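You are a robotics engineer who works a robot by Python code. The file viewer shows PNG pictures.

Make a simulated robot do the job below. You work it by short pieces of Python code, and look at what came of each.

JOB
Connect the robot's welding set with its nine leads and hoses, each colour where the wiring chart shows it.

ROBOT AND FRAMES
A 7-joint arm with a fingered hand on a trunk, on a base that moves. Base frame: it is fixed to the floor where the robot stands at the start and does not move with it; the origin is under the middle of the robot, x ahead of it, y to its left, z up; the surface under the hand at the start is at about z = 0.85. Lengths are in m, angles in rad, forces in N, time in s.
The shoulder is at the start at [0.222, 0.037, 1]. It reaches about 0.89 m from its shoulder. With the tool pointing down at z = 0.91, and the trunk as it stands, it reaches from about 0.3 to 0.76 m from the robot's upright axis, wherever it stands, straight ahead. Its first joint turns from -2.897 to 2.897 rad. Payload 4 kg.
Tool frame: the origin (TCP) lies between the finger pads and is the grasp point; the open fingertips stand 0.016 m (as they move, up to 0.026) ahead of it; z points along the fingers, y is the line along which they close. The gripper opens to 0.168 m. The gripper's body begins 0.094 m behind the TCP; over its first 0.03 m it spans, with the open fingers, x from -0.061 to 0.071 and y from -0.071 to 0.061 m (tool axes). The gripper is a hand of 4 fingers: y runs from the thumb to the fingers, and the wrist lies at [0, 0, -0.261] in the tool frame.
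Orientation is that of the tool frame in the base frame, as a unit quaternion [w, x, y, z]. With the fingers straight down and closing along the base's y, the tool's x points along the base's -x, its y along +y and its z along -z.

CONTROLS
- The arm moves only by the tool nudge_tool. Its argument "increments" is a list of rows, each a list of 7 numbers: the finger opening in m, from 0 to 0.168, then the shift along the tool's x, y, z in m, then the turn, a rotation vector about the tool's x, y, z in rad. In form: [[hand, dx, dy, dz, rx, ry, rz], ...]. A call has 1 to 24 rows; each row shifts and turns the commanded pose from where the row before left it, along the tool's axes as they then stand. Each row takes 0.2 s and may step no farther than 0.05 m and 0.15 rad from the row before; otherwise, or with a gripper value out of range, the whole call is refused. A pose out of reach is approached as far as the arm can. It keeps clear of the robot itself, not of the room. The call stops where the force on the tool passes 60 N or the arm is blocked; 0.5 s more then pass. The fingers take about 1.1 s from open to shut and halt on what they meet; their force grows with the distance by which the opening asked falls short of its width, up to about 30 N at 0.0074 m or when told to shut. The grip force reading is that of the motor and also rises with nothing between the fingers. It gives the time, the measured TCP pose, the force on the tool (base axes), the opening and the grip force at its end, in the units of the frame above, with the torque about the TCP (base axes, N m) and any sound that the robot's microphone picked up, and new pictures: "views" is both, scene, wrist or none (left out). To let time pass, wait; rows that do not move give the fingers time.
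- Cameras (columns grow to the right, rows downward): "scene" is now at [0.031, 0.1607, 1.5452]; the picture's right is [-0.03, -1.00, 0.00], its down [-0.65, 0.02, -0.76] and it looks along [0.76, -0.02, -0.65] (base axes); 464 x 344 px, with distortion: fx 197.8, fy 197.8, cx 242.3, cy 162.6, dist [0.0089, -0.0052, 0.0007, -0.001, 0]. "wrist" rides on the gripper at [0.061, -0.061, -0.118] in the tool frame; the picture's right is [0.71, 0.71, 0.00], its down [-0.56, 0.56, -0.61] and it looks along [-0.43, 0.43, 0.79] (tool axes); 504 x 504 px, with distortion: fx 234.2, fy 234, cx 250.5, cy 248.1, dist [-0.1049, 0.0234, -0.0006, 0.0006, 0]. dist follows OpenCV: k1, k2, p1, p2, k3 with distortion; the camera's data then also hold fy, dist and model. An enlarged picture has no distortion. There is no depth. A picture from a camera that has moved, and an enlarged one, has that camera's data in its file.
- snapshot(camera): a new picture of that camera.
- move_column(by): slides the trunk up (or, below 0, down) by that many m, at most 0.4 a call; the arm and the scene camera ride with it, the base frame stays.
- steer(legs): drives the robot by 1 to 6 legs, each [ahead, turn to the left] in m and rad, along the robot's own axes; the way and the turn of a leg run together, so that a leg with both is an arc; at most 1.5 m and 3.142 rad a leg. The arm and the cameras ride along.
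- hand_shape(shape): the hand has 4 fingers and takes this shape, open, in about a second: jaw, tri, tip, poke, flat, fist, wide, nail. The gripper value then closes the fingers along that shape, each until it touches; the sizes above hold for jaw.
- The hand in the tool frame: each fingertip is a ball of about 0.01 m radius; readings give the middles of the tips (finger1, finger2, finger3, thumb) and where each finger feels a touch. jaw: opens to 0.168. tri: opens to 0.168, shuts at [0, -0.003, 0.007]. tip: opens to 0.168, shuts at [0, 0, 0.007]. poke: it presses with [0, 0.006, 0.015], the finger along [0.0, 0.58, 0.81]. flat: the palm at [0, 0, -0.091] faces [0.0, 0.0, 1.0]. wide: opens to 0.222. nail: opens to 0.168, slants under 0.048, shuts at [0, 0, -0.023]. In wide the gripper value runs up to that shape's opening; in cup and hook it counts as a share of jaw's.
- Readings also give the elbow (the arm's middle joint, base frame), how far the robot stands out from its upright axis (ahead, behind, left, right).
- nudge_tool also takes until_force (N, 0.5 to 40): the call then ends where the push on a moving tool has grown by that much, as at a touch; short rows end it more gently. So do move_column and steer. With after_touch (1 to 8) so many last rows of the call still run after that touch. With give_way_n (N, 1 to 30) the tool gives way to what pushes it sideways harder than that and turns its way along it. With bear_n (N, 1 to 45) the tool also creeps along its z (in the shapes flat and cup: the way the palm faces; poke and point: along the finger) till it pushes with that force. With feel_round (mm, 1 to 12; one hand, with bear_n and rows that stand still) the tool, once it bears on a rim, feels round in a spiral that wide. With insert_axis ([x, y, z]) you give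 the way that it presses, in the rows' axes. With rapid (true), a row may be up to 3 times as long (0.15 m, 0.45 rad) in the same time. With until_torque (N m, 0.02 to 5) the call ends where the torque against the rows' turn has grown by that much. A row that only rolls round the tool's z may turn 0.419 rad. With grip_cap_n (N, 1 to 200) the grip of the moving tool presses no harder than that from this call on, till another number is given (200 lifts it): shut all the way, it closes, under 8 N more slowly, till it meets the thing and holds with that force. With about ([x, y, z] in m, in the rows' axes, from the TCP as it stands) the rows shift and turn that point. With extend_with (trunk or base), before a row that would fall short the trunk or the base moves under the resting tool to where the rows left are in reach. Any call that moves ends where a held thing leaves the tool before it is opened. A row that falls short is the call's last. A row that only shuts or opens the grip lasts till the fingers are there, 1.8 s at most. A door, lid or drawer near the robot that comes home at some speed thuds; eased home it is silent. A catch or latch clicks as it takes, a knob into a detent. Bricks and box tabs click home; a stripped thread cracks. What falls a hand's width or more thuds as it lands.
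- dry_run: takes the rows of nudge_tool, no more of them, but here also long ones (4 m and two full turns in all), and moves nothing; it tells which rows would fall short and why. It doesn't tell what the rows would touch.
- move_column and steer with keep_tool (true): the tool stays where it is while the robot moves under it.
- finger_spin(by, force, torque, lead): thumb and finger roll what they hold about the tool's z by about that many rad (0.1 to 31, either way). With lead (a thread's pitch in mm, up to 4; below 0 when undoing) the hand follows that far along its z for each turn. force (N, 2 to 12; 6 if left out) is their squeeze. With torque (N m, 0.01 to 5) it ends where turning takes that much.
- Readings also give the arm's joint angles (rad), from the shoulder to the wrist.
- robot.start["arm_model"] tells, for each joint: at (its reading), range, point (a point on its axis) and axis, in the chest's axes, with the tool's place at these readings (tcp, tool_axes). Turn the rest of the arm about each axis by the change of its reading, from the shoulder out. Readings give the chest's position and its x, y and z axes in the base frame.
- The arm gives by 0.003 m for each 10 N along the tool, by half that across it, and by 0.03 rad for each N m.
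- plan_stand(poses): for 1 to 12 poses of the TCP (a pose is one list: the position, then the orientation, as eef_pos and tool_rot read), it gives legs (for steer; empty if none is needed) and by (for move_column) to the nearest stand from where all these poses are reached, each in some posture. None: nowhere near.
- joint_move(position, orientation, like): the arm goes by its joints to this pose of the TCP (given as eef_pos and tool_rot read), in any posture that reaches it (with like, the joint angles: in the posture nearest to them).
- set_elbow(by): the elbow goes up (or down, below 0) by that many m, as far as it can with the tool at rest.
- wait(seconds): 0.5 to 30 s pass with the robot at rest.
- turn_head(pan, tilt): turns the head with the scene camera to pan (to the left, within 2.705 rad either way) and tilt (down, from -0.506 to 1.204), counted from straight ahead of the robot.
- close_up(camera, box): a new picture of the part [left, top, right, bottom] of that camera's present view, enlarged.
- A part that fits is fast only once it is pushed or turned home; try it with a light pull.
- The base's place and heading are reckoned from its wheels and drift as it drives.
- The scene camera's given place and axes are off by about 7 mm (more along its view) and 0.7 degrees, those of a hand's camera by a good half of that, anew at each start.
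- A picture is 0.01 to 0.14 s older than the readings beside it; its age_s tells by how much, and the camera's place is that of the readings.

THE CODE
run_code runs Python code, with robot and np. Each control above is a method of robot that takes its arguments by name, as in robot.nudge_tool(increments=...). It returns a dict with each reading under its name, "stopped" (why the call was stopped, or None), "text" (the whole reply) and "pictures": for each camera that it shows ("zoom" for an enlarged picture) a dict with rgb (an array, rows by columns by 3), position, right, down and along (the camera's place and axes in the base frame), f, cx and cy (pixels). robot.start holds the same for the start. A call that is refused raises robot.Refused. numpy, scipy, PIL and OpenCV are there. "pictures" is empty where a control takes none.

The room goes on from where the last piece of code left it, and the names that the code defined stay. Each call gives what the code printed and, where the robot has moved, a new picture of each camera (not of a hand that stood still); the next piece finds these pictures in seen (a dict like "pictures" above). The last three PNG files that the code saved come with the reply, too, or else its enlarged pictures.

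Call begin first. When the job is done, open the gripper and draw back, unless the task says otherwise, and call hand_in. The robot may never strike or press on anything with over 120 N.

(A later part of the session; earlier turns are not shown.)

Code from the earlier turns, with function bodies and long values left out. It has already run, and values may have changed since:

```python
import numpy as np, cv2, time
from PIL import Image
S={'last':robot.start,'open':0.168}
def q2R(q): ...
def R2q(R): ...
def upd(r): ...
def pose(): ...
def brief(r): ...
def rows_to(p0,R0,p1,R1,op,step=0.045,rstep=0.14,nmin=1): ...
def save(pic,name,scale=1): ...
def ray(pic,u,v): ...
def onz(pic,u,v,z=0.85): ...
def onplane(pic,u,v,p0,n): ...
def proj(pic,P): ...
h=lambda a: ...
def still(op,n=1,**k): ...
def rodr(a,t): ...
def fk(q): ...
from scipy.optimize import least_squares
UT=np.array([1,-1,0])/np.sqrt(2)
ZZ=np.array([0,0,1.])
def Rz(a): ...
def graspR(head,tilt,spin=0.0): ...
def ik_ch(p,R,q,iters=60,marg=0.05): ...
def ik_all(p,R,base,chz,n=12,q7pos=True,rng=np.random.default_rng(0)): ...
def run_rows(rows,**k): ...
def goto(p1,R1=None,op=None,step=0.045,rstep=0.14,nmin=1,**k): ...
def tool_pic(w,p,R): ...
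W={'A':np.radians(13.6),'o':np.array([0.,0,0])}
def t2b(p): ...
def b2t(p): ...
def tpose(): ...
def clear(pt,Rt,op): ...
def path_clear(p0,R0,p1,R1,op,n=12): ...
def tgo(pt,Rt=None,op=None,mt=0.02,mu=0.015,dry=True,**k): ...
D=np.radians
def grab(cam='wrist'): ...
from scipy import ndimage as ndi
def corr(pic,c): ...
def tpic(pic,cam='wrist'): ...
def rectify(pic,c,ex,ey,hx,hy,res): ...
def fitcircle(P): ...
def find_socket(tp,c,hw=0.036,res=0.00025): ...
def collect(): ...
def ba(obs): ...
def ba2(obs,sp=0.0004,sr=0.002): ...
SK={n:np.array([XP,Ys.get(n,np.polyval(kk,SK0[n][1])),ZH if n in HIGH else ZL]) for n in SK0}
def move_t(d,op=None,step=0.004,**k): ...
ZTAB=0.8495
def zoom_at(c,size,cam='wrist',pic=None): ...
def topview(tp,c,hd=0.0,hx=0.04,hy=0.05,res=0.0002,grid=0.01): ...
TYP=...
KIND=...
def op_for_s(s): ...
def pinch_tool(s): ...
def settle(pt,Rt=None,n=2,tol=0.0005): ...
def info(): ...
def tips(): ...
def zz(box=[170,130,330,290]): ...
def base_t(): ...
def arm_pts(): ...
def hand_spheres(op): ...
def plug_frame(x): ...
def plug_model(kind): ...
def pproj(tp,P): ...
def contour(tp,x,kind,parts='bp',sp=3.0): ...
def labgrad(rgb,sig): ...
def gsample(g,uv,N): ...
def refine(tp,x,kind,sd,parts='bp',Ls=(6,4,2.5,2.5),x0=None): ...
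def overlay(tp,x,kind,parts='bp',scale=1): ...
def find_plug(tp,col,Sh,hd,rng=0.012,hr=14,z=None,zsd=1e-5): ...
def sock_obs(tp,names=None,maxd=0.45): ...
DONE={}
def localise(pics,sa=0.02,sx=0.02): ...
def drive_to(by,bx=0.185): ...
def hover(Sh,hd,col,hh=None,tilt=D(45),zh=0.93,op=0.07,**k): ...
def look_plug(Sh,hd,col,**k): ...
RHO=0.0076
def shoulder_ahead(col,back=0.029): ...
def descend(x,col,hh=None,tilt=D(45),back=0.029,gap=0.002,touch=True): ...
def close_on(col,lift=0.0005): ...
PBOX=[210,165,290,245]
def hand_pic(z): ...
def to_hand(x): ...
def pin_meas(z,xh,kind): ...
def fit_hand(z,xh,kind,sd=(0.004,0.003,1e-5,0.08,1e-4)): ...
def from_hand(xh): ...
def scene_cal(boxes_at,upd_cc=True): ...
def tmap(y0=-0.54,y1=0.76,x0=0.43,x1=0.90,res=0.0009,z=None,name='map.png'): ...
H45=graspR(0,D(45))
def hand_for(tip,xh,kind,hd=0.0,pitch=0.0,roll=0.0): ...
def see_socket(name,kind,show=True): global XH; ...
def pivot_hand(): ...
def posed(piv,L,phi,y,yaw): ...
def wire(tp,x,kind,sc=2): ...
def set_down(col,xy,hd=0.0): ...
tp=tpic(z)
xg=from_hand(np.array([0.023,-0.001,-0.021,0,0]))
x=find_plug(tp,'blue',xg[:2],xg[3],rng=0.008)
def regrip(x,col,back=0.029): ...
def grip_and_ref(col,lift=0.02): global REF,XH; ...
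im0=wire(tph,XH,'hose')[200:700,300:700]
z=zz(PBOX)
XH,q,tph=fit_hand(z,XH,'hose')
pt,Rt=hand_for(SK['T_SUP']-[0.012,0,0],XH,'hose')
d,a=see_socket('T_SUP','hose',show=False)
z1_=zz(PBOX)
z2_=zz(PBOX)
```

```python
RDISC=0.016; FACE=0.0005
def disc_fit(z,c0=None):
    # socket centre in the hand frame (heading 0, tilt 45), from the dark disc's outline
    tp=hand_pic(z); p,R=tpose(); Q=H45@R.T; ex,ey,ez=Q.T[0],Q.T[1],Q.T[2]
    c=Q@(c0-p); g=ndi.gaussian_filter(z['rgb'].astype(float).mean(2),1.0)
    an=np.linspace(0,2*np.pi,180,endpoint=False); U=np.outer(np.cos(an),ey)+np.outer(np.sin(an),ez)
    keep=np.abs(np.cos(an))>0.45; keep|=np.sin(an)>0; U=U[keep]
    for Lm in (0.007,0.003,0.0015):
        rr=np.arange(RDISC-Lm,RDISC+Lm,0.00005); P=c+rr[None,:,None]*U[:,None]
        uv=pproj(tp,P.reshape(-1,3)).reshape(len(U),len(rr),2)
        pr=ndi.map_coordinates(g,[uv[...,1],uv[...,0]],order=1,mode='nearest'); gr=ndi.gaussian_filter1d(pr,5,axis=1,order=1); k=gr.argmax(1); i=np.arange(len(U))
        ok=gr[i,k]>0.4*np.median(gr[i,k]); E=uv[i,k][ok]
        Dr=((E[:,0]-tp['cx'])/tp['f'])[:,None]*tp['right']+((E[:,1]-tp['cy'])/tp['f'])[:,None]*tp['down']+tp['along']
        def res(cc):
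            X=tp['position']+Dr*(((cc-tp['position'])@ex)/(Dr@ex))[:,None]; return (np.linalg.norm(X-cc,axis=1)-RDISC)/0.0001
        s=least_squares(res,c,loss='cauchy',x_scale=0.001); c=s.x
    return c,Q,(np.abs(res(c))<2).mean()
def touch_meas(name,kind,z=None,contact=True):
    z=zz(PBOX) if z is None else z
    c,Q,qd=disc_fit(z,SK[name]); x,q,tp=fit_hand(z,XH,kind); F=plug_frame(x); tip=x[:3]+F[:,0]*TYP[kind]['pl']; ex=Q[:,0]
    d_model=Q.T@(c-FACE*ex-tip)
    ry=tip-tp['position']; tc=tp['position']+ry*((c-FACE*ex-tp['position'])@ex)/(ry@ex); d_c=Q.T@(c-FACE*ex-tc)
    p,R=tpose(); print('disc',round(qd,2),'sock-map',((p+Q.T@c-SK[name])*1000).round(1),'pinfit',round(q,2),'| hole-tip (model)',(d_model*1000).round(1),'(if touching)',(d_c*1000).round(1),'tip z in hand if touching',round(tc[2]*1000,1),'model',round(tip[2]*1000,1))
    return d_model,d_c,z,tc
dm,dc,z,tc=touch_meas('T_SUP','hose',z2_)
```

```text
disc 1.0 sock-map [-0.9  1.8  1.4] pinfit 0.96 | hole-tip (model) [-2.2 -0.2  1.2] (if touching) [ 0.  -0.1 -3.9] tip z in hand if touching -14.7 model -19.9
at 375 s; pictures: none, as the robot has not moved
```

```python
p0=tpose()[0]
r=move_t([-0.003,0,0]); r=move_t([0,dc[1],dc[2]]); p1=tpose()[0]; print((p1-p0)*1000)
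r=move_t([0.008,0,0],step=0.001,until_force=2.0); info(); print((tpose()[0]-p0)*1000)
dm,dc,z,tc=touch_meas('T_SUP','hose'); save(z,'z.png')
```

```text
[-3.1259 -0.1963 -4.1   ]
STOPPED stopped in row 8: the force on the tool changed by as much as was asked; the commanded pose now lies on the row's line, as far along as the tool got
tcp [ 0.8371 -0.1365  0.9202] F [-0.9353  0.8338  0.2   ] op 0.0211 gf 29.8 q [1.36, 1.161, 0.812, 1.407, -0.672, 0.293, 1.82]
[ 3.4676 -1.4233 -3.9   ]
disc 1.0 sock-map [-1.4  0.7  0.9] pinfit 0.79 | hole-tip (model) [-2.5 -0.2  4.8] (if touching) [ 0.  -0.  -1.5] tip z in hand if touching -13.5 model -19.9
at 382 s; pictures: scene, wrist, z.png
```

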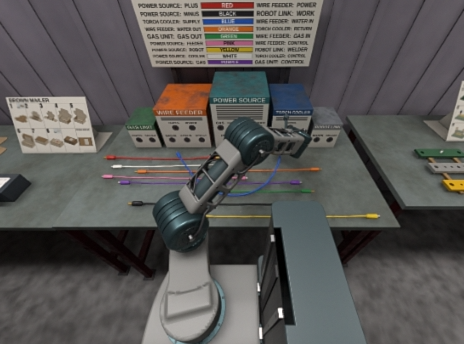

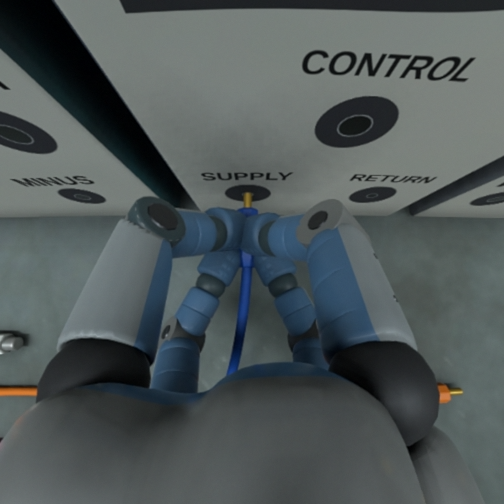

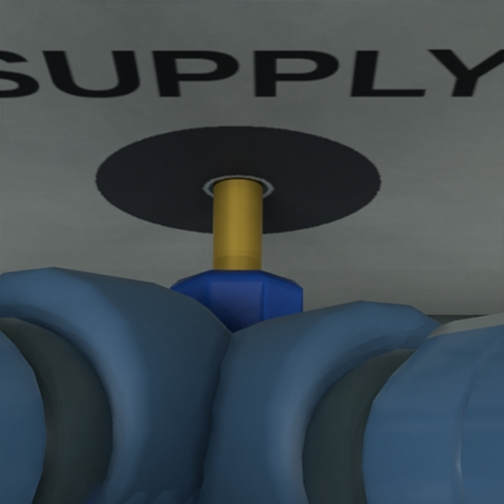

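```python
def Ft(): 
    r=S['last']; return (Rz(W['A']).T@np.array(r.get('mean force',r['ft_force']))).round(1)
def sounds(r): return [l for l in r['text'].split('\n') if any(k in l.lower() for k in ('sound','click','heard','thud'))]
ims=[]
for i in range(5):
    r=move_t([0.003,0,0],step=0.001,until_force=10.0); print(((tpose()[0]-p0)*1000).round(1),Ft(),sounds(r))
    if i in (1,3): ims.append(zz(PBOX)['rgb'])
    if r['stopped']: break
tips(); ims.append(zz(PBOX)['rgb']); Image.fromarray(np.hstack(ims)).save('z.png')
```

```text
[ 5.2 -1.9 -2.9] [-4.6  1.1  0.8] []
[ 7.8  0.1 -2.3] [-3.6  1.   0.4] []
[10.2 -1.5 -2.9] [-6.6  0.4  0.4] []
[11.  -0.6 -3.4] [-9.3  2.7 -0.2] []
[12.7 -1.7 -2.8] [-13.5   1.5  -0.2] []
tips uvz [[4.9, 4.5, 0.1], [-13.6, 13.4, 5.5], [-13.5, -13.4, 5.5], [7.0, -6.6, 2.2]]
touch uvz [None, [-14.2, 8.3, 6.0], [-12.4, -7.2, 5.9], None]
at 391 s; pictures: scene, wrist, z.png
```

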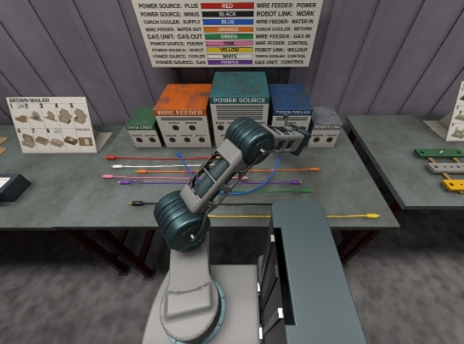

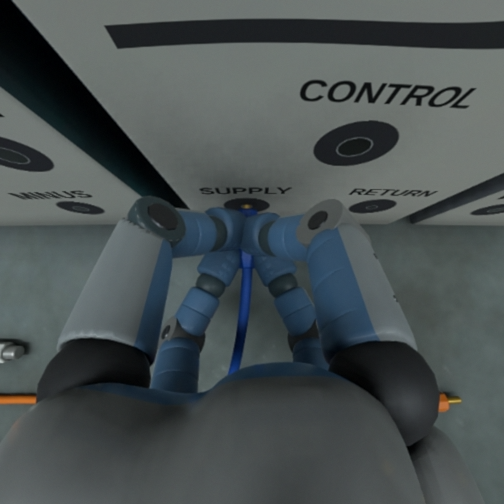

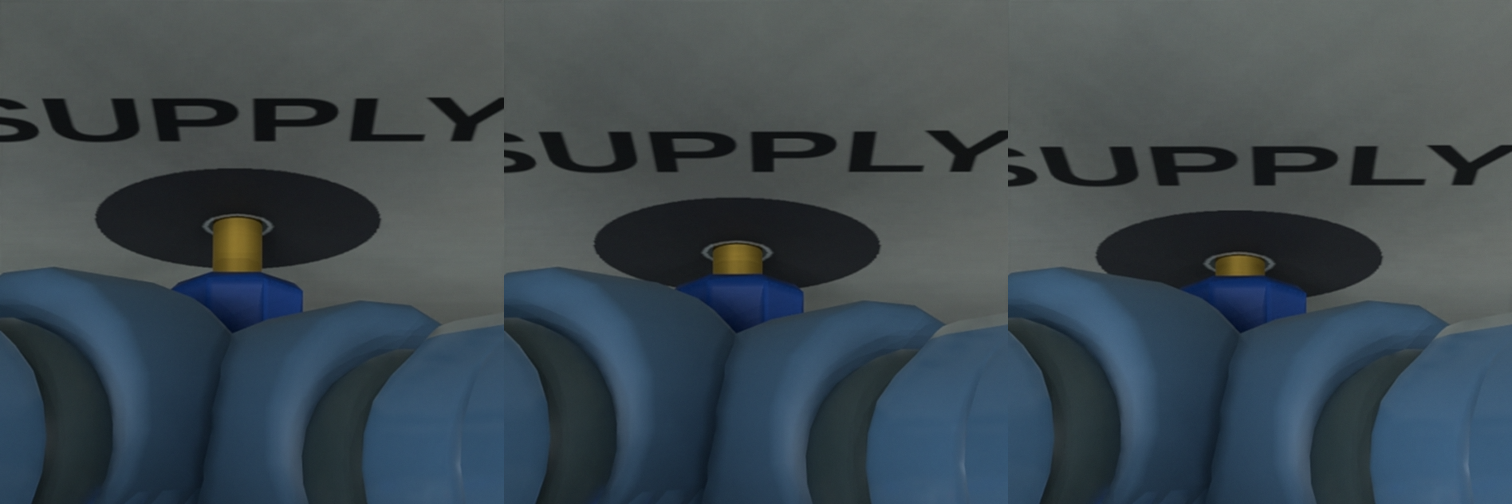

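```python
ims=[]
for i in range(4):
    r=move_t([0.002,0,0],step=0.001,until_force=10.0); print(((tpose()[0]-p0)*1000).round(1),Ft(),sounds(r))
    ims.append(zz(PBOX)['rgb'][130:380,60:440])
    if r['stopped'] or Ft()[0]<-24: break
tips(); Image.fromarray(np.hstack(ims)).save('z.png'); print(r['text'][-300:])
```

```text
[16.  -1.4 -3.3] [-9.9  0.7  0. ] ['heard: snap']
[16.2 -1.5 -3.2] [-13.8   2.7   0.9] []
[16.3 -1.5 -3.2] [-15.2   2.3   0.1] []
[16.7 -0.6 -1.4] [-19.4   2.7   0.4] []
tips uvz [[4.9, 4.5, 0.1], [-13.6, 13.4, 5.5], [-13.5, -13.4, 5.5], [7.0, -6.6, 2.2]]
touch uvz [None, [-13.4, 7.1, 5.9], [-13.4, -7.7, 5.7], None]
]
trunk travel left (down, up): [-0.563, 0.027]
robot x, y, heading: [0.1586, 0.1391, 1.805]
stands out: [0.26, 0.305, 0.267, 0.688]
chest position: [0.1536, 0.1432, 1.0788]
chest axes: [[-0.2333, 0.9724, -0.0002], [-0.9724, -0.2333, -0.0018], [-0.0018, -0.0002, 1.0]]
head pan, tilt: [-1.571, 0.799]
at 399 s; pictures: scene, wrist, z.png
```

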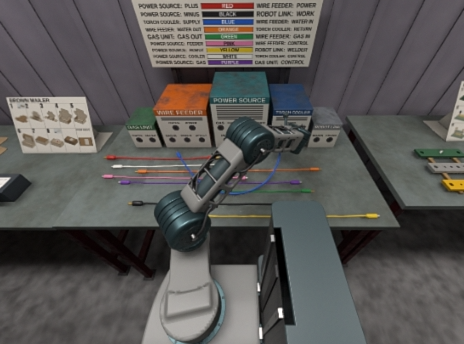

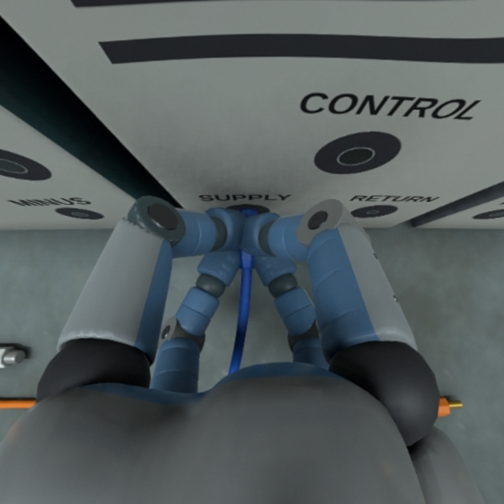

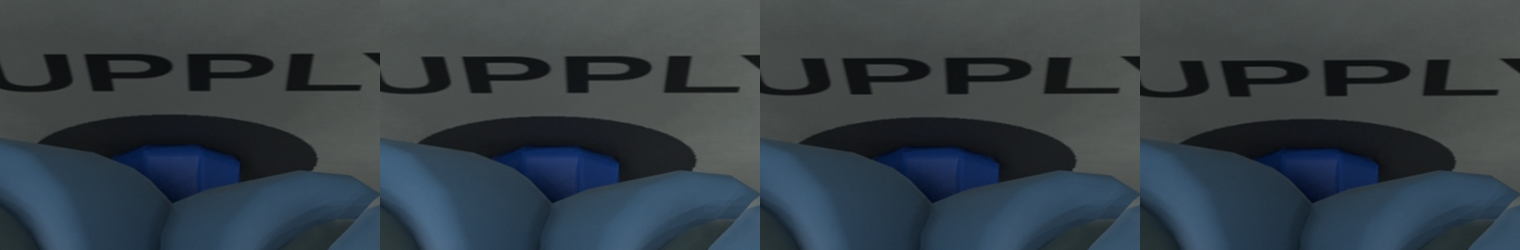

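```python
def unload_and_test(pull=3.0):
    for i in range(14):
        f=Ft()
        if f[0]>-1.5: break
        move_t([-min(0.003,max(0.0008,-f[0]/4500)),0,0])
    pa=tpose()[0]; fa=Ft()
    r=move_t([-0.0025,0,0],step=0.0005,until_force=pull); print('unloaded',fa,'pull',Ft(),'moved',((tpose()[0]-pa)*1000).round(1),sounds(r))
    z=zz(PBOX)
    if Ft()[0]>1.0: move_t([0.0012,0,0])
    return z
def release(col):
    op=op_for_s(TYP[KIND[col]]['R']+RHO+0.002)
    r=move_t([-0.002,0,0],op=op); r=still(op); f=Ft(); tips()
    r=move_t([-0.012,0,0.012],step=0.004); r=move_t([-0.03,0,0.04],step=0.015,op=0.06); print('released',f,Ft(),sounds(r))
z=unload_and_test(); release('blue'); DONE['T_SUP']='blue'
z2_=zoom_at(SK['T_SUP']-[0.02,0,0],0.1); Image.fromarray(np.hstack([z['rgb'],z2_['rgb']])).save('z.png')
```

```text
STOPPED stopped in row 3: the force on the tool changed by as much as was asked; the commanded pose now lies on the row's line, as far along as the tool got
unloaded [-0.4 -0.4 -0.4] pull [-0.1 -1.   0.4] moved [-0.1  0.  -0.2] []
tips uvz [[17.0, 16.5, 7.1], [-18.0, 19.2, 7.7], [-18.9, -18.7, 7.1], [18.0, -16.8, 7.3]]
released [-0.1  0.   0.2] [-0.1  0.3  0. ] []
at 410 s; pictures: scene, wrist, z.png
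```

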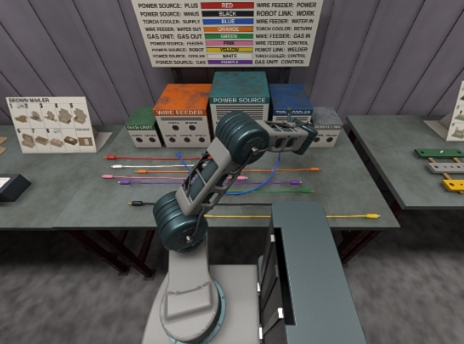

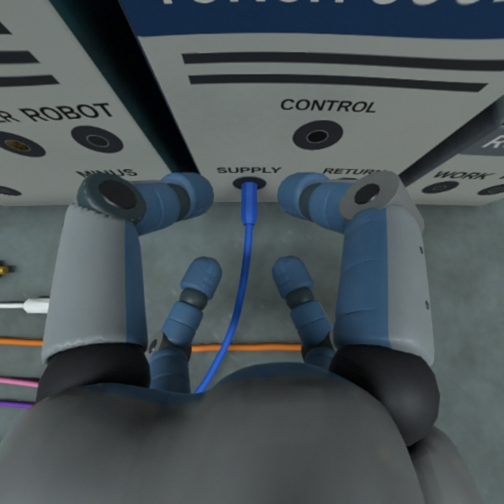

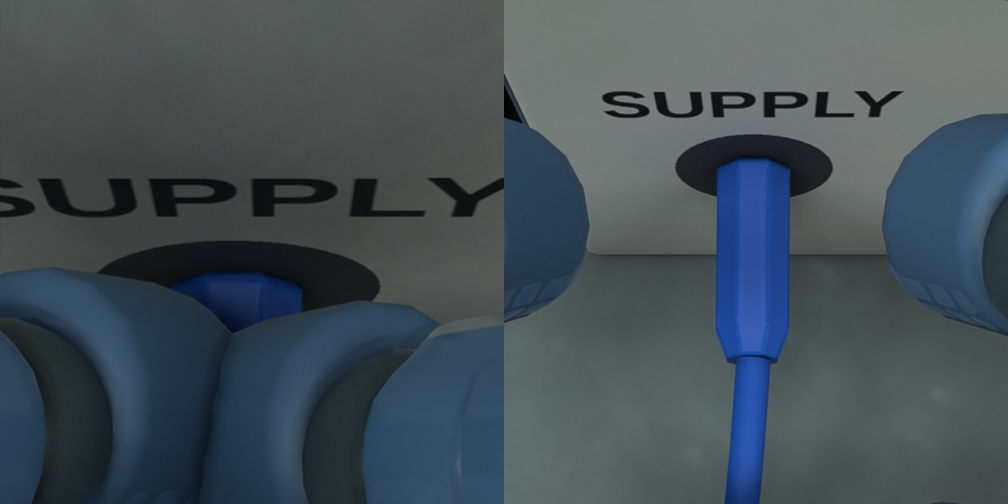

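```python
r=tgo([0.74,-0.1,1.03],graspR(0,D(45)),op=0.07); r=tgo([0.73,0.28,1.03],graspR(D(15),D(45))); r=upd(robot.wait(seconds=0.5)); localise([grab()],sa=0.005,sx=0.005)
x=hover([0.83,0.381],D(35),'blue',zh=0.94,zsd=0.002); info()
```

```text
localise [['G_CTRL', 'G_OUT', 'W_CTRL', 'W_POWER', 'W_GAS', 'W_WIN', 'W_WOUT', 'P_GAS', 'P_FEEDER']] dA deg 0.13 dxy [-0.0004  0.0003] cost 8.8 base [0.1841 0.1021 1.5741]
Traceback (most recent call last):
  File "code49", line 3, in <module>
    x=hover([0.83,0.381],D(35),'blue',zh=0.94,zsd=0.002); info()
  File "code30", line 5, in hover
    tgo(np.array([Sh[0],Sh[1],zh])-a*0.022,graspR(hh,tilt),op=op); upd(robot.wait(seconds=0.5))
    ~~~^^^^^^^^^^^^^^^^^^^^^^^^^^^^^^^^^^^^^^^^^^^^^^^^^^^^^^^^^^
  File "code15", line 31, in tgo
    if c[0]<min(mt,c0[0]-0.001) or c[1]<min(mu,c0[1]-0.001): raise RuntimeError(f'clearance {c}')
                                                             ^^^^^^^^^^^^^^^^^^^^^^^^^^^^^^^^^^^^
RuntimeError: clearance [0.0528 0.0143]
at 414 s; pictures: scene, wrist
```

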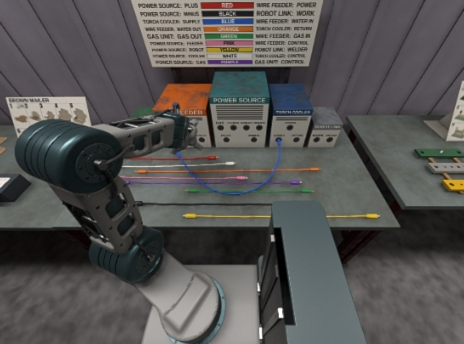

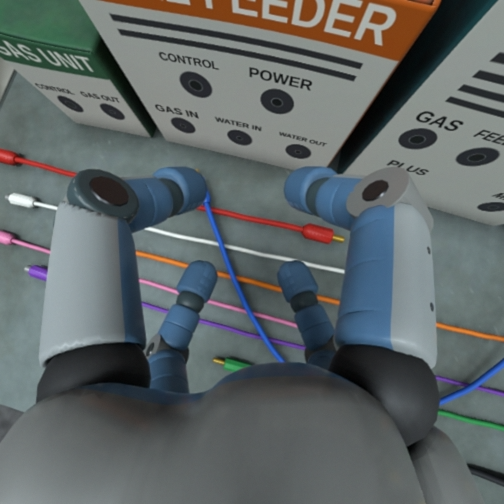

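```python
r=still(0.055); S['open']=0.055
x=hover([0.83,0.381],D(35),'blue',zh=0.94,zsd=0.002,op=0.055); info()
```

```text
blue shoulder [0.8272 0.3765 0.8631] head [32.4 -8. ] fit 0.9
tcp [0.8105 0.3691 0.9405] F [ 0.1947 -0.0458 -0.8   ] op 0.0547 gf 0.0 q [0.682, 1.08, 0.48, 1.873, -0.539, 0.152, 1.819]
at 417 s; pictures: scene, wrist, z.png
```

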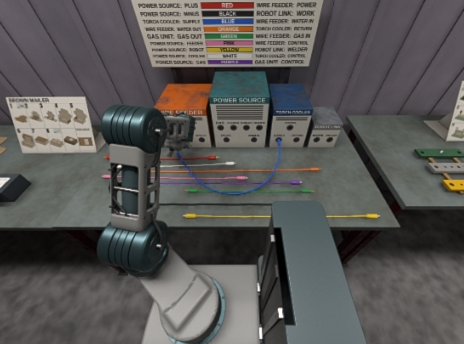

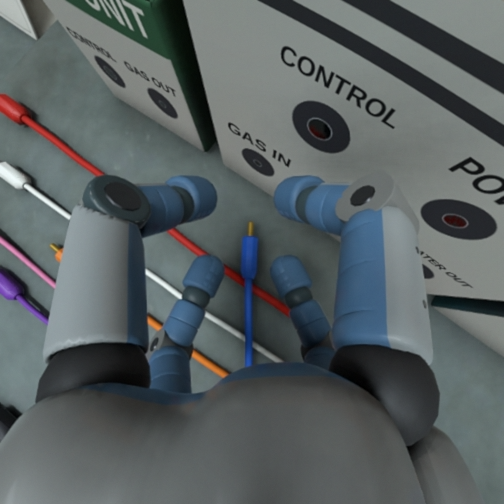

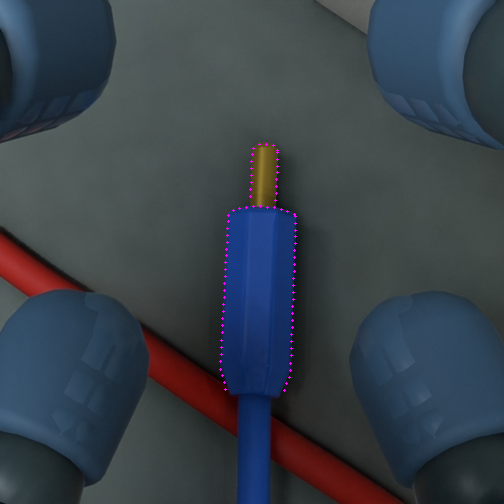

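```python
x[2]=ZTAB+0.0075; x[4]=D(-5); x[:2]+=0.0007*np.array([np.cos(x[3]),np.sin(x[3])])
x2=descend(x,'blue',back=0.013); info(); save(zz(),'z.png')
```

```text
refit 0.71 lat -0.4 fw -0.8
STOPPED stopped in row 12: the force on the tool changed by as much as was asked; the commanded pose now lies on the row's line, as far along as the tool got
pinch height 0.0119
tips uvz [[17.2, 16.3, 7.4], [-17.1, 16.8, 5.9], [-17.4, -17.4, 5.9], [16.5, -16.8, 6.2]]
tcp [0.8218 0.3723 0.8782] F [-0.0574  0.6298  1.6   ] op 0.0305 gf 0.0 q [0.677, 1.054, 0.651, 1.857, -0.492, -0.005, 1.791]
at 423 s; pictures: scene, wrist, z.png
```

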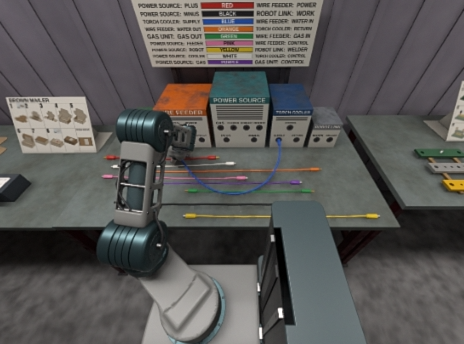

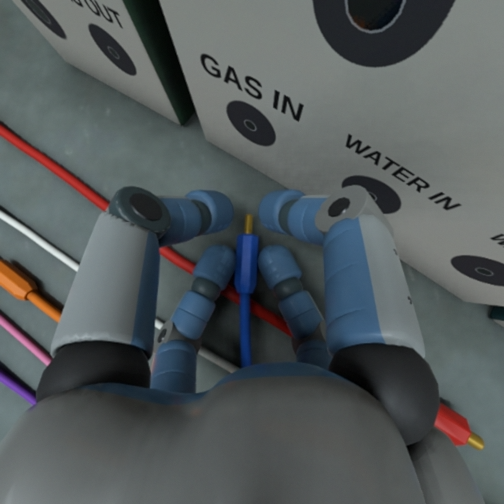

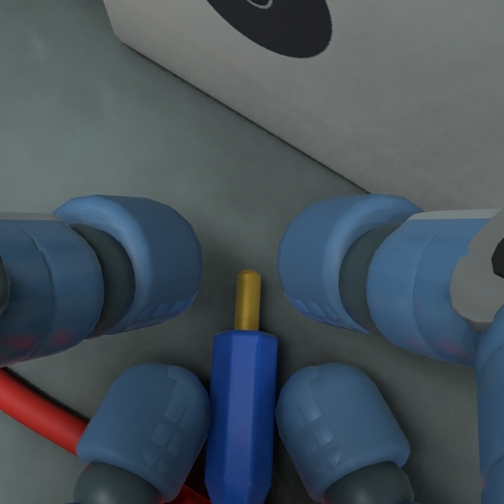

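```python
close_on('blue'); move_t([0,0,0.02],step=0.005)
r=tgo([0.836,0.330,0.90],graspR(D(5),D(45)),step=0.01,rstep=0.06,mt=0.003,mu=0.005)
set_down('blue',[0.838,0.330],D(5)); info()
z=zz([190,150,310,300]); tp=tpic(z); xg=from_hand(np.array([0.009,-0.001,-0.021,0,0])); x=find_plug(tp,'blue',xg[:2],xg[3],rng=0.008); print(to_hand(x))
Image.fromarray(overlay(tp,x,'hose')).save('z.png')
```

```text
op 0.0188 gf 29.7 F [-1.0, -0.9, -0.3]
tips uvz [[3.5, 3.4, 0.6], [-11.5, 12.0, 5.7], [-12.3, -11.6, 6.5], [7.6, -7.2, 1.5]]
touch uvz [None, [-12.3, 6.1, 6.8], [-14.3, -6.6, 6.5], None]
STOPPED stopped in row 11: the force on the tool changed by as much as was asked; the commanded pose now lies on the row's line, as far along as the tool got
z 0.8768
tips uvz [[3.5, 3.4, 0.6], [-10.7, 12.2, 5.8], [-12.3, -11.6, 6.5], [7.6, -7.2, 1.5]]
touch uvz [None, [-11.9, 5.1, 7.0], [-13.9, -6.4, 6.4], None]
tips uvz [[18.5, 17.3, 7.2], [-17.3, 18.2, 5.9], [-17.5, -18.3, 5.5], [17.9, -17.2, 7.6]]
touch uvz [None, [-21.8, 14.1, 16.9], [-22.6, -14.3, 17.2], None]
tcp [0.8364 0.3306 0.8788] F [-0.4638  0.2118  0.8   ] op 0.0318 gf 0.0 q [0.522, 1.049, 0.642, 1.845, -0.052, -0.136, 2.295]
blue shoulder [0.8465 0.3333 0.8567] head [ 9.2 -0. ] fit 0.63
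[ 0.0101  0.0019 -0.0221  0.0799 -0.0051]
at 445 s; pictures: scene, wrist, z.png
```

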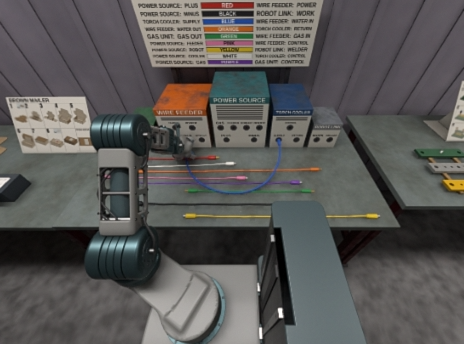

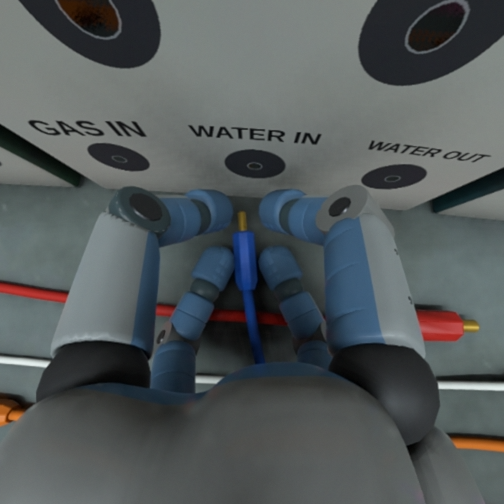

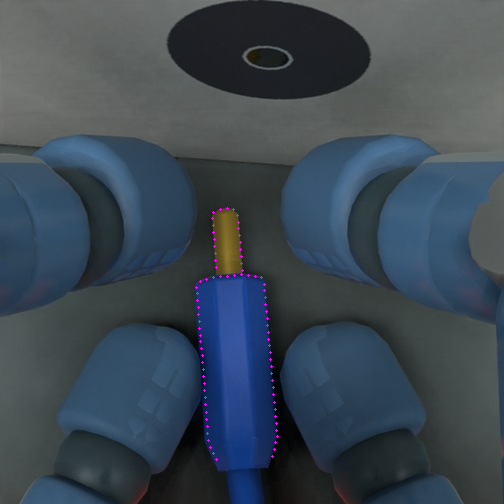

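```python
TIPZ={'hose':-0.0165,'ctrl':-0.0172,'power':-0.0185}
def grip_and_ref(col,lift=0.02):
    global XH,REF
    kind=KIND[col]
    close_on(col); move_t([0,0,lift],step=0.005)
    z=zz(PBOX); x0=np.array([shoulder_ahead(col)+0.002,-0.0015,TIPZ[kind],0,0]); XH,q,tph=fit_hand(z,x0,kind)
    REF=dict(z=z,x=XH.copy()); print('in hand',XH,round(q,2),'pivot',pivot_hand()); return wire(tph,XH,kind)[200:700,270:730]
def to_socket(name,col,so=0.018,roll=0.0):
    kind=KIND[col]
    pt,Rt=hand_for(SK[name]-[so,0,0],XH,kind,roll=roll); tgo(pt,Rt,step=0.012,rstep=0.06,mu=0.005,mt=0.003); settle(pt,Rt)
    d,a=see_socket(name,kind,show=False); z=zz(PBOX)
    return d,wire(hand_pic(z),XH,kind)[200:700,270:730]
def fine(d,tol=0.0007):
    tg=tpose()[0]+np.array(d); move_t(d,step=0.003); e=tg-tpose()[0]
    if np.abs(e[1:]).max()>tol: move_t([0,e[1],e[2]])
def try_in(name,col,d,tries=3):
    global P_IN
    kind=KIND[col]; ims=[]; fine([d[0]-0.004,d[1],d[2]])
    z=zz(PBOX); xpre,q,_=fit_hand(z,XH,kind); dm,dc,z,tc=touch_meas(name,kind,z)
    if abs(dm[1])>0.0005: move_t([0,dm[1],0])
    for i in range(tries):
        r=move_t([0.010,0,0],step=0.001,until_force=2.0); dm,dc,z,tc=touch_meas(name,kind); ims.append(z['rgb'][60:360,70:430])
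        x,q,_=fit_hand(z,XH,kind); short=xpre[0]-x[0]; print('  try',i,'stopped',bool(r['stopped']),'pin shortened',round(short*1000,1),'F',Ft())
        if short>0.0012 or not r['stopped']: print('ENTERED?'); break
        if i==tries-1 or np.abs(dc).max()>0.012: break
        move_t([-0.003,0,0]); fine([0,dc[1],dc[2]])
        xpre,q,_=fit_hand(zz(PBOX),XH,kind)
    return ims
def show(ims,name='z.png'):
    H=max(i.shape[0] for i in ims); Image.fromarray(np.hstack([np.pad(i,((0,H-i.shape[0]),(0,4),(0,0))) for i in ims])).save(name)
move_t([0,0,0.02],step=0.005); x2=descend(x,'blue'); im0=grip_and_ref('blue')
d,im1=to_socket('W_WIN','blue'); ims=try_in('W_WIN','blue',d); show([im0,im1]+ims)
```

```text
refit 0.33 lat -0.7 fw -0.7
STOPPED stopped in row 13: the force on the tool changed by as much as was asked; the commanded pose now lies on the row's line, as far along as the tool got
pinch height 0.0102
tips uvz [[18.5, 17.3, 7.2], [-17.1, 16.8, 6.8], [-17.3, -17.1, 7.1], [17.9, -17.2, 7.6]]
touch uvz [None, [-21.1, 12.8, 17.6], None, None]
op 0.0234 gf 29.9 F [0.1, 0.3, -0.5]
tips uvz [[2.5, 2.5, -1.6], [-12.8, 13.4, 4.6], [-13.0, -13.3, 4.5], [7.8, -7.7, 1.0]]
touch uvz [None, [-11.7, 8.0, 6.7], [-12.6, -7.2, 6.5], None]
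in hand [ 0.0282  0.004  -0.0165  0.1427 -0.    ] 0.8 pivot [-0.0042 -0.0004 -0.0133]
fit 0.78 XH [ 0.0293  0.0042 -0.0165  0.1555 -0.    ] | ring r 0.01607 sock-map [-0.8906 -0.1197  0.    ] sock-tip mm [15.0153  0.8117 -0.764 ] yaw,pitch [0.4 0.1]
disc 1.0 sock-map [-0.5  0.7  1.5] pinfit 0.92 | hole-tip (model) [3.5 0.5 1. ] (if touching) [-0.   0.5  9.4] tip z in hand if touching -24.9 model -16.5
STOPPED stopped in row 10: the force on the tool changed by as much as was asked; the commanded pose now lies on the row's line, as far along as the tool got
disc 1.0 sock-map [-1.2  0.7  1. ] pinfit 0.79 | hole-tip (model) [-1.5 -0.1  0.9] (if touching) [ 0.  -0.1 -3. ] tip z in hand if touching -12.7 model -16.5
  try 0 stopped True pin shortened 3.7 F [-0.  -0.2  0.3]
ENTERED?
at 482 s; pictures: scene, wrist, z.png
```

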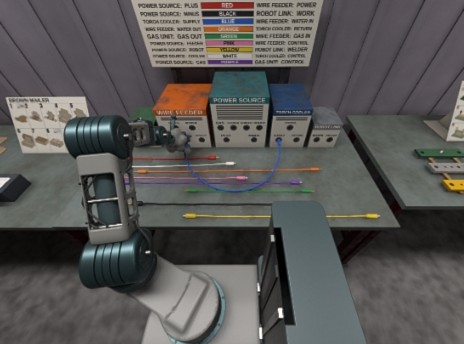

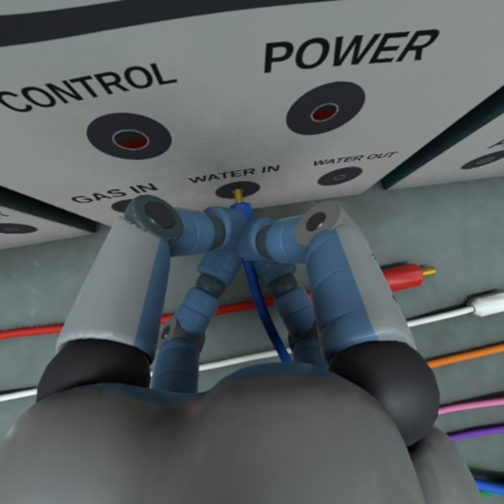

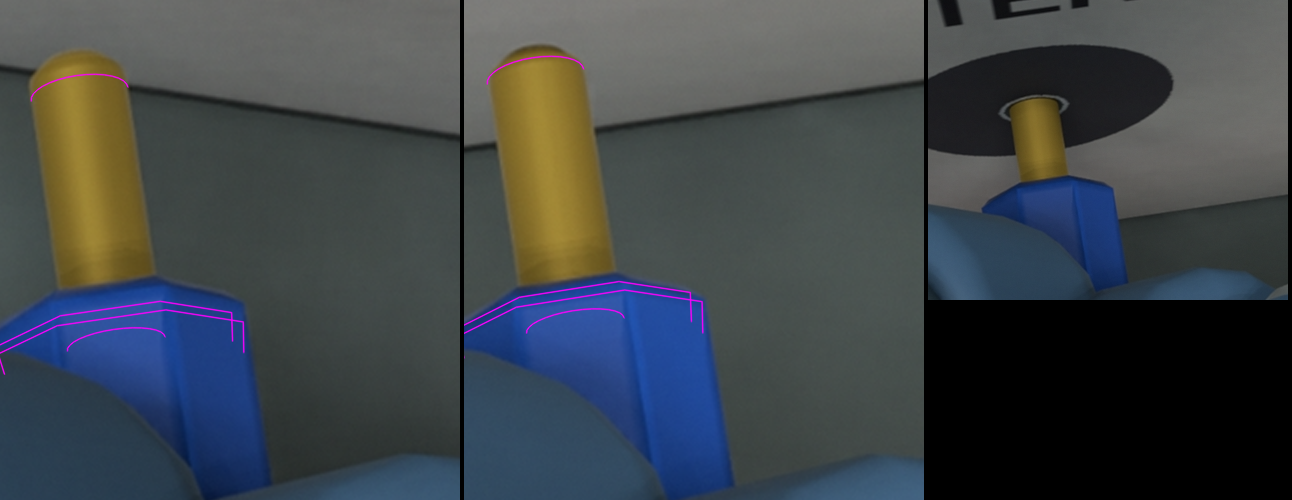

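```python
def push_home(fmax=24,maxd=0.034):
    p0=tpose()[0]; snap=False; log=[]; n=0
    while n*0.002<maxd:
        r=move_t([0.002,0,0],step=0.001); n+=1; f=Ft(); s=sounds(r); log.append((round((tpose()[0]-p0)[0]*1000,1),float(f[0]),s) if s else (round((tpose()[0]-p0)[0]*1000,1),float(f[0])))
        if np.abs(f[1:]).max()>3.0: move_t([0,np.clip(f[1]/6000,-.001,.001),np.clip(f[2]/6000,-.001,.001)])
        if s and any(k in s[0] for k in ('snap','click')):
            snap=True
            if f[0]>-9: r=move_t([0.002,0,0],step=0.001); log.append((round((tpose()[0]-p0)[0]*1000,1),float(Ft()[0])))
            break
        if f[0]<-fmax or r['stopped']: break
    print('push',[tuple(float(v) if not isinstance(v,list) else v for v in l) for l in log],'F',Ft(),'snap',snap); return snap
def finish(name,col):
    z=unload_and_test(); release(col); DONE[name]=col
    return [z['rgb'][100:400,60:440],cv2.resize(zoom_at(SK[name]-[0.02,0,0],0.09)['rgb'],(300,300))]
ok=push_home(); tips()
if ok: show(finish('W_WIN','blue'))
else: save(zz(PBOX),'z.png')
```

```text
push [(0.1, -2.9), (2.5, -3.4), (2.5, -3.1), (5.1, -5.1), (5.0, -7.3), (5.7, -10.7), (6.2, -12.8), (10.9, -10.8, ['heard: snap'])] F [-10.8  -0.6  -0.8] snap True
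tips uvz [[2.5, 2.5, -1.6], [-12.8, 13.4, 4.6], [-13.0, -13.3, 4.5], [7.8, -7.7, 1.0]]
touch uvz [None, [-11.7, 7.8, 6.0], [-12.3, -7.2, 5.9], None]
STOPPED stopped in row 5: the force on the tool changed by as much as was asked; the commanded pose now lies on the row's line, as far along as the tool got
unloaded [-1.  -0.7 -1.6] pull [-0.4 -0.  -1.1] moved [-1.5 -2.  -0.1] []
tips uvz [[17.3, 16.7, 7.8], [-19.1, 18.7, 7.6], [-17.2, -17.6, 7.1], [18.3, -17.3, 6.6]]
released [-0.  -0.2  0.4] [-0.1 -0.4  1.4] []
at 501 s; pictures: scene, wrist, z.png
```

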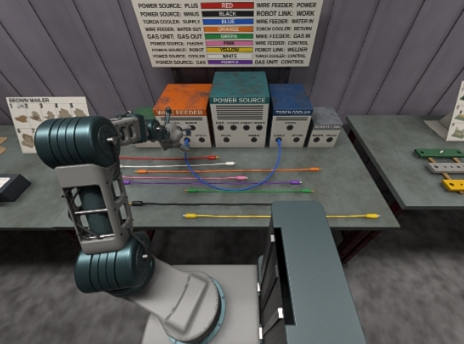

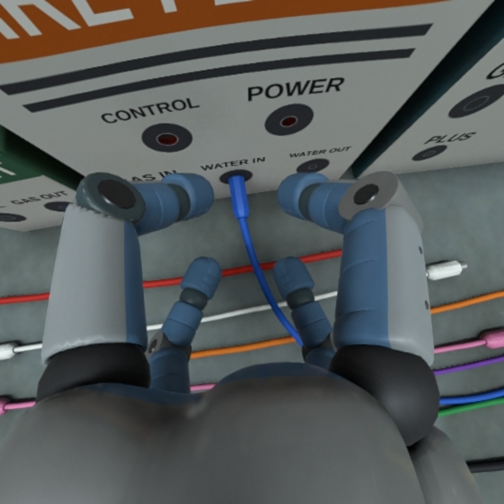

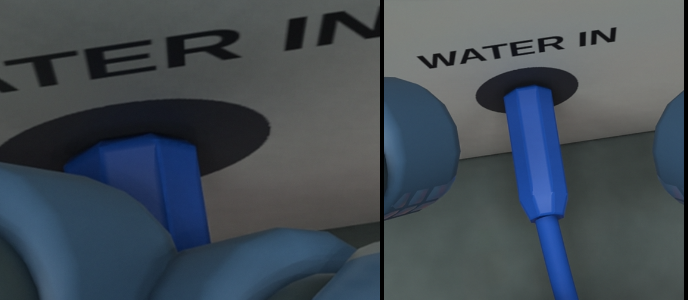

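```python
r=tgo([0.72,0.28,1.03],graspR(0,D(45)),op=0.07); r=tgo([0.70,-0.05,1.04],graspR(D(-30),D(45))); r=tgo([0.71,-0.24,1.0],graspR(D(-80),D(45)))
x=hover([0.718,-0.312],D(-90),'orange'); info()
```

```text
orange shoulder [ 0.716  -0.3097  0.8567] head [-89.3  -0. ] fit 0.68
tcp [ 0.7163 -0.2903  0.9323] F [-0.3836 -0.3207 -0.8   ] op 0.0701 gf 0.1 q [1.307, 0.864, 0.932, 1.119, 0.716, 0.452, 2.796]
at 507 s; pictures: scene, wrist, z.png
```

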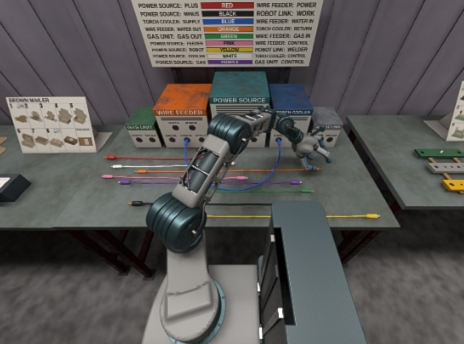

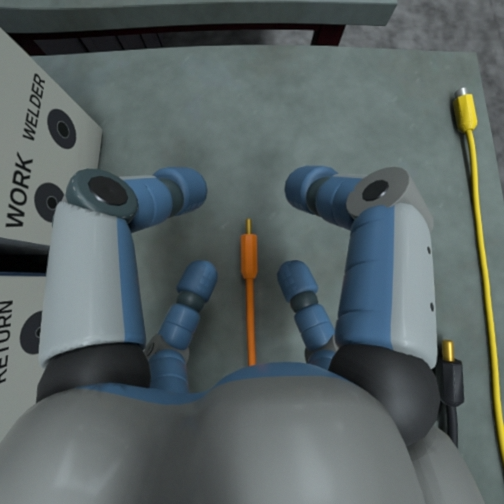

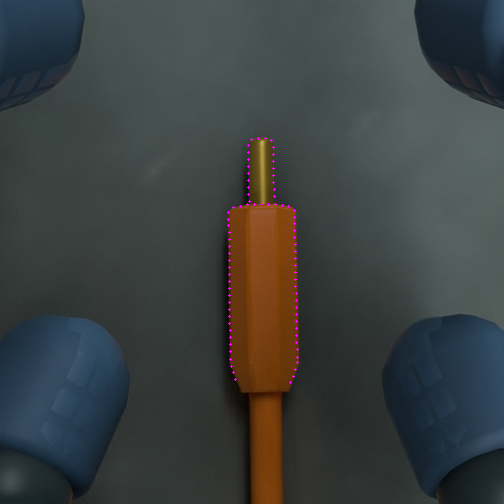

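```python
tp=tpic(seen['wrist']); print('edges',onz(tp,250,42,ZTAB),onz(tp,250,2,ZTAB))
x2=descend(x,'orange'); im0=grip_and_ref('orange',0.025); info()
b=base_t(); r=upd(robot.steer(legs=[[-0.31,0]])); print(r['stopped'],base_t()); info()
tmap(y0=-0.75,y1=0.6)
```

```text
edges [ 0.7141 -0.5465  0.8495] [ 0.714  -0.612   0.8495]
refit 0.68 lat 1.0 fw 0.8
STOPPED stopped in row 14: the force on the tool changed by as much as was asked; the commanded pose now lies on the row's line, as far along as the tool got
pinch height 0.0121
tips uvz [[17.7, 17.4, 6.2], [-17.4, 17.0, 7.1], [-17.3, -16.5, 6.9], [17.6, -17.5, 6.9]]
touch uvz [None, [-22.6, 12.8, 17.6], [-21.2, -13.7, 17.5], None]
op 0.0253 gf 29.6 F [0.0, 0.2, -0.8]
tips uvz [[4.2, 4.0, -2.2], [-13.3, 13.0, 4.6], [-13.2, -12.7, 5.1], [7.1, -6.6, 2.1]]
touch uvz [None, [-14.8, 7.8, 6.5], [-13.0, -6.9, 6.1], None]
in hand [ 0.0236 -0.0011 -0.0165 -0.0159 -0.    ] 0.93 pivot [-0.0059 -0.0003 -0.0144]
tcp [ 0.7152 -0.2855  0.9034] F [-0.8874 -0.7159  0.6   ] op 0.0253 gf 30.1 q [1.281, 0.902, 0.97, 1.147, 0.674, 0.403, 2.831]
None [ 0.1832 -0.1983  1.5761]
tcp [ 0.7203 -0.5858  0.9034] F [ 0.1718 -0.1431  0.5   ] op 0.0253 gf 29.7 q [1.279, 0.902, 0.969, 1.147, 0.674, 0.403, 2.831]
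at 534 s; pictures: scene, wrist, map.png
```

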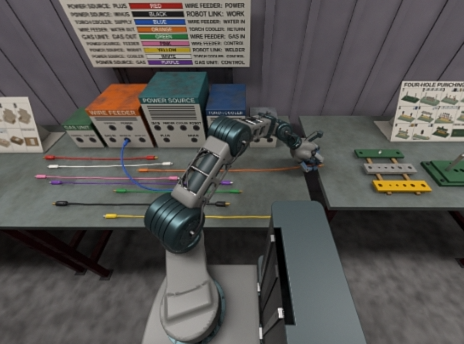

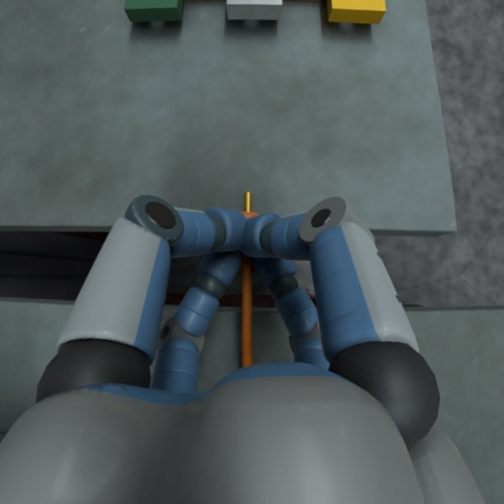

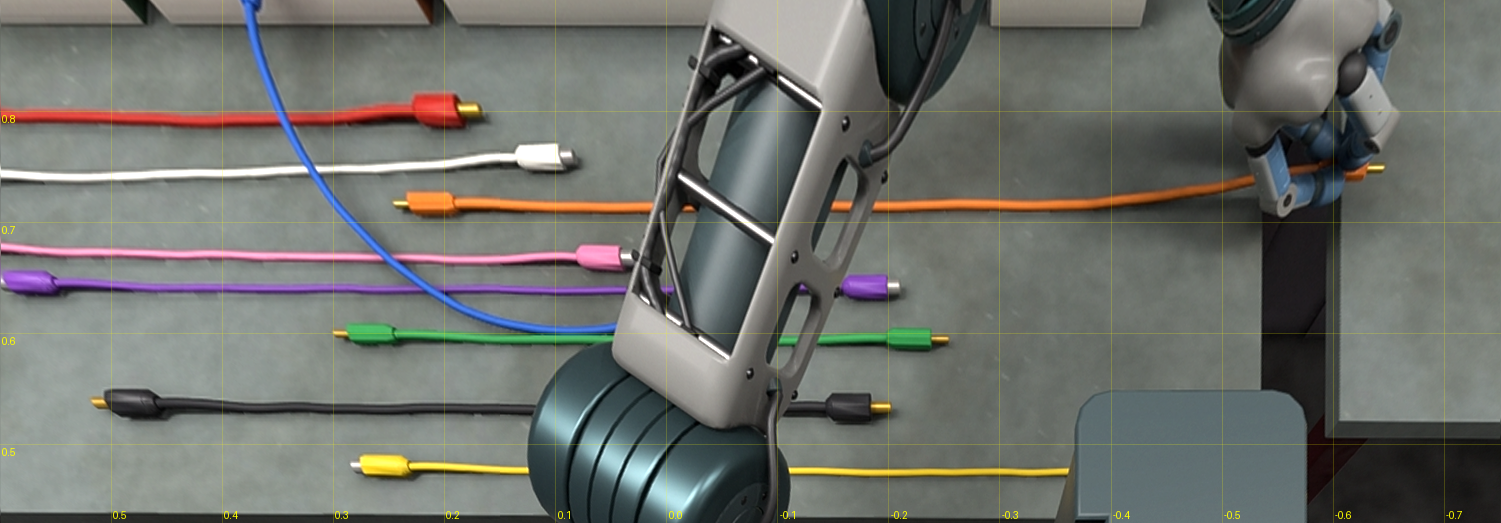

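```python
r=move_t([0,-0.028,0],step=0.01); p=tpose()[0]
set_down('orange',p[:2],D(-89.3)); r=move_t([0,0.01,0.03],step=0.01); r=move_t([0,0.03,0.07],step=0.03,op=0.07); info()
w=grab(); save(w,'w.png')
r=tgo([0.70,-0.40,1.04],graspR(D(-50),D(45))); r=tgo([0.70,-0.15,1.04],graspR(0,D(50)))
drive_to(0.0); r=upd(robot.wait(seconds=0.5)); localise([grab()])
r=tgo([0.70,0.15,1.02],graspR(D(60),D(45)))
x=hover([0.715,0.203],D(90),'orange',rng=0.015); info()
```

```text
z 0.8747
tips uvz [[4.2, 4.0, -2.2], [-13.3, 13.0, 4.6], [-13.2, -12.7, 5.1], [7.1, -6.6, 2.1]]
touch uvz [None, [-14.5, 8.0, 6.3], [-13.1, -7.0, 5.6], None]
tips uvz [[17.3, 17.8, 7.2], [-17.0, 17.2, 5.8], [-17.1, -16.8, 5.4], [17.9, -17.9, 6.3]]
touch uvz [None, [-22.1, 13.6, 17.3], [-22.6, -13.8, 17.1], None]
tcp [ 0.7208 -0.5731  0.9748] F [0.2634 0.2463 0.1   ] op 0.0696 gf 0.0 q [1.271, 0.881, 0.841, 1.115, 0.754, 0.534, 2.728]
base [ 0.1874 -0.0012  1.5611] None
localise [['W_POWER', 'W_WOUT', 'P_GAS', 'P_FEEDER', 'P_COOLER', 'P_ROBOT', 'P_PLUS', 'P_MINUS', 'T_CTRL', 'T_RET']] dA deg -0.06 dxy [0.0005 0.0018] cost 1.3 base [ 0.1869 -0.0041  1.5622]
orange shoulder [0.7135 0.1975 0.8567] head [90.5 -0. ] fit 0.68
tcp [0.7134 0.184  0.9297] F [-0.2818  0.9902  0.6   ] op 0.0702 gf 0.0 q [0.995, 1.101, 0.761, 1.536, -1.253, 0.874, 1.251]
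at 558 s; pictures: scene, wrist, w.png, z.png
```

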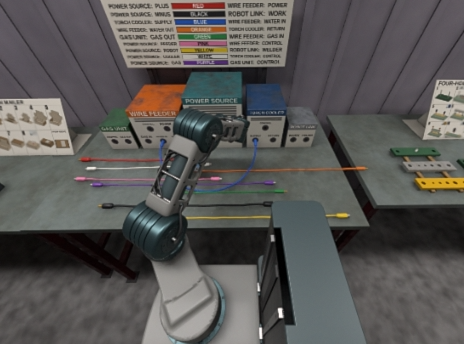

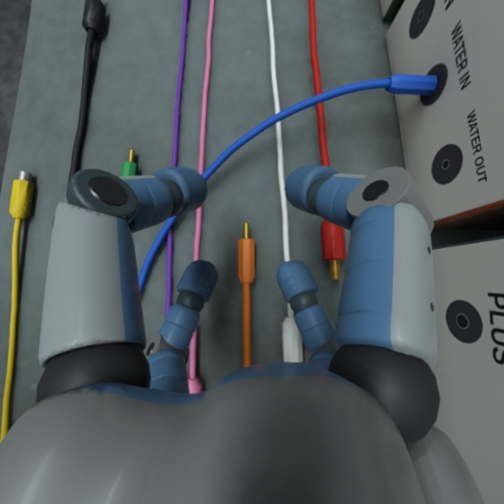

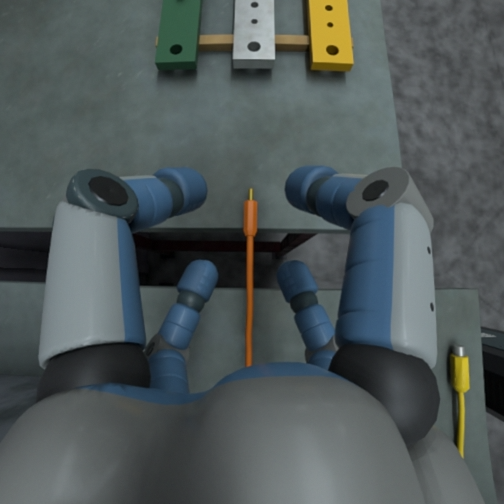

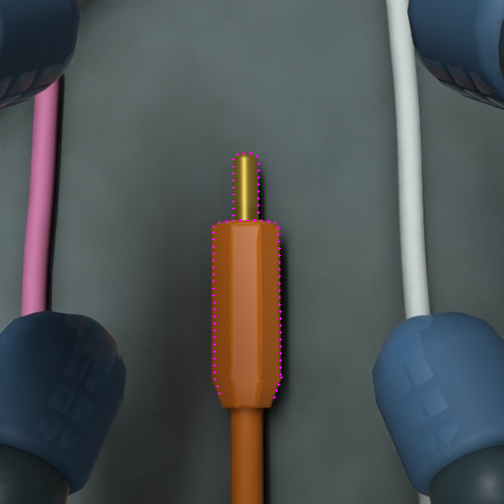

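```python
x2=descend(x,'orange'); im0=grip_and_ref('orange',0.025)
r=tgo([0.71,0.24,0.925],graspR(D(75),D(45)),step=0.015,rstep=0.06); r=tgo([0.735,0.265,0.925],graspR(D(35),D(45)),step=0.015,rstep=0.08); r=tgo([0.77,0.255,0.925],graspR(D(0),D(45)),step=0.015,rstep=0.08); info()
d,im1=to_socket('W_WOUT','orange'); show([im0,im1])
```

```text
refit 0.69 lat -1.8 fw -1.3
STOPPED stopped in row 13: the force on the tool changed by as much as was asked; the commanded pose now lies on the row's line, as far along as the tool got
pinch height 0.0121
tips uvz [[17.5, 17.9, 6.9], [-17.7, 18.2, 7.2], [-17.3, -16.8, 6.9], [17.8, -17.3, 6.3]]
touch uvz [None, [-44.1, 41.1, -29.9], None, None]
op 0.0197 gf 30.1 F [-0.1, 0.5, 2.6]
tips uvz [[4.5, 3.7, -0.7], [-10.5, 10.5, 4.8], [-10.5, -11.0, 5.6], [7.1, -7.1, 2.3]]
touch uvz [None, [-13.7, 7.4, 14.0], [-13.4, -6.9, 15.1], None]
in hand [ 0.0245 -0.0009 -0.0165 -0.0045 -0.    ] 0.52 pivot [ 0.0004  0.0003 -0.0203]
tcp [0.7702 0.2551 0.9248] F [-0.2113 -0.4641  0.    ] op 0.0194 gf 30.0 q [0.22, 1.216, 0.447, 1.969, 0.091, -0.058, 2.445]
fit 0.98 XH [ 0.0267  0.0006 -0.0165  0.0448 -0.    ] | ring r 0.01601 sock-map [-1.2318 -0.016   0.    ] sock-tip mm [15.4663 -2.5853  0.9191] yaw,pitch [2.7 0.1]
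at 590 s; pictures: scene, wrist, z.png
```

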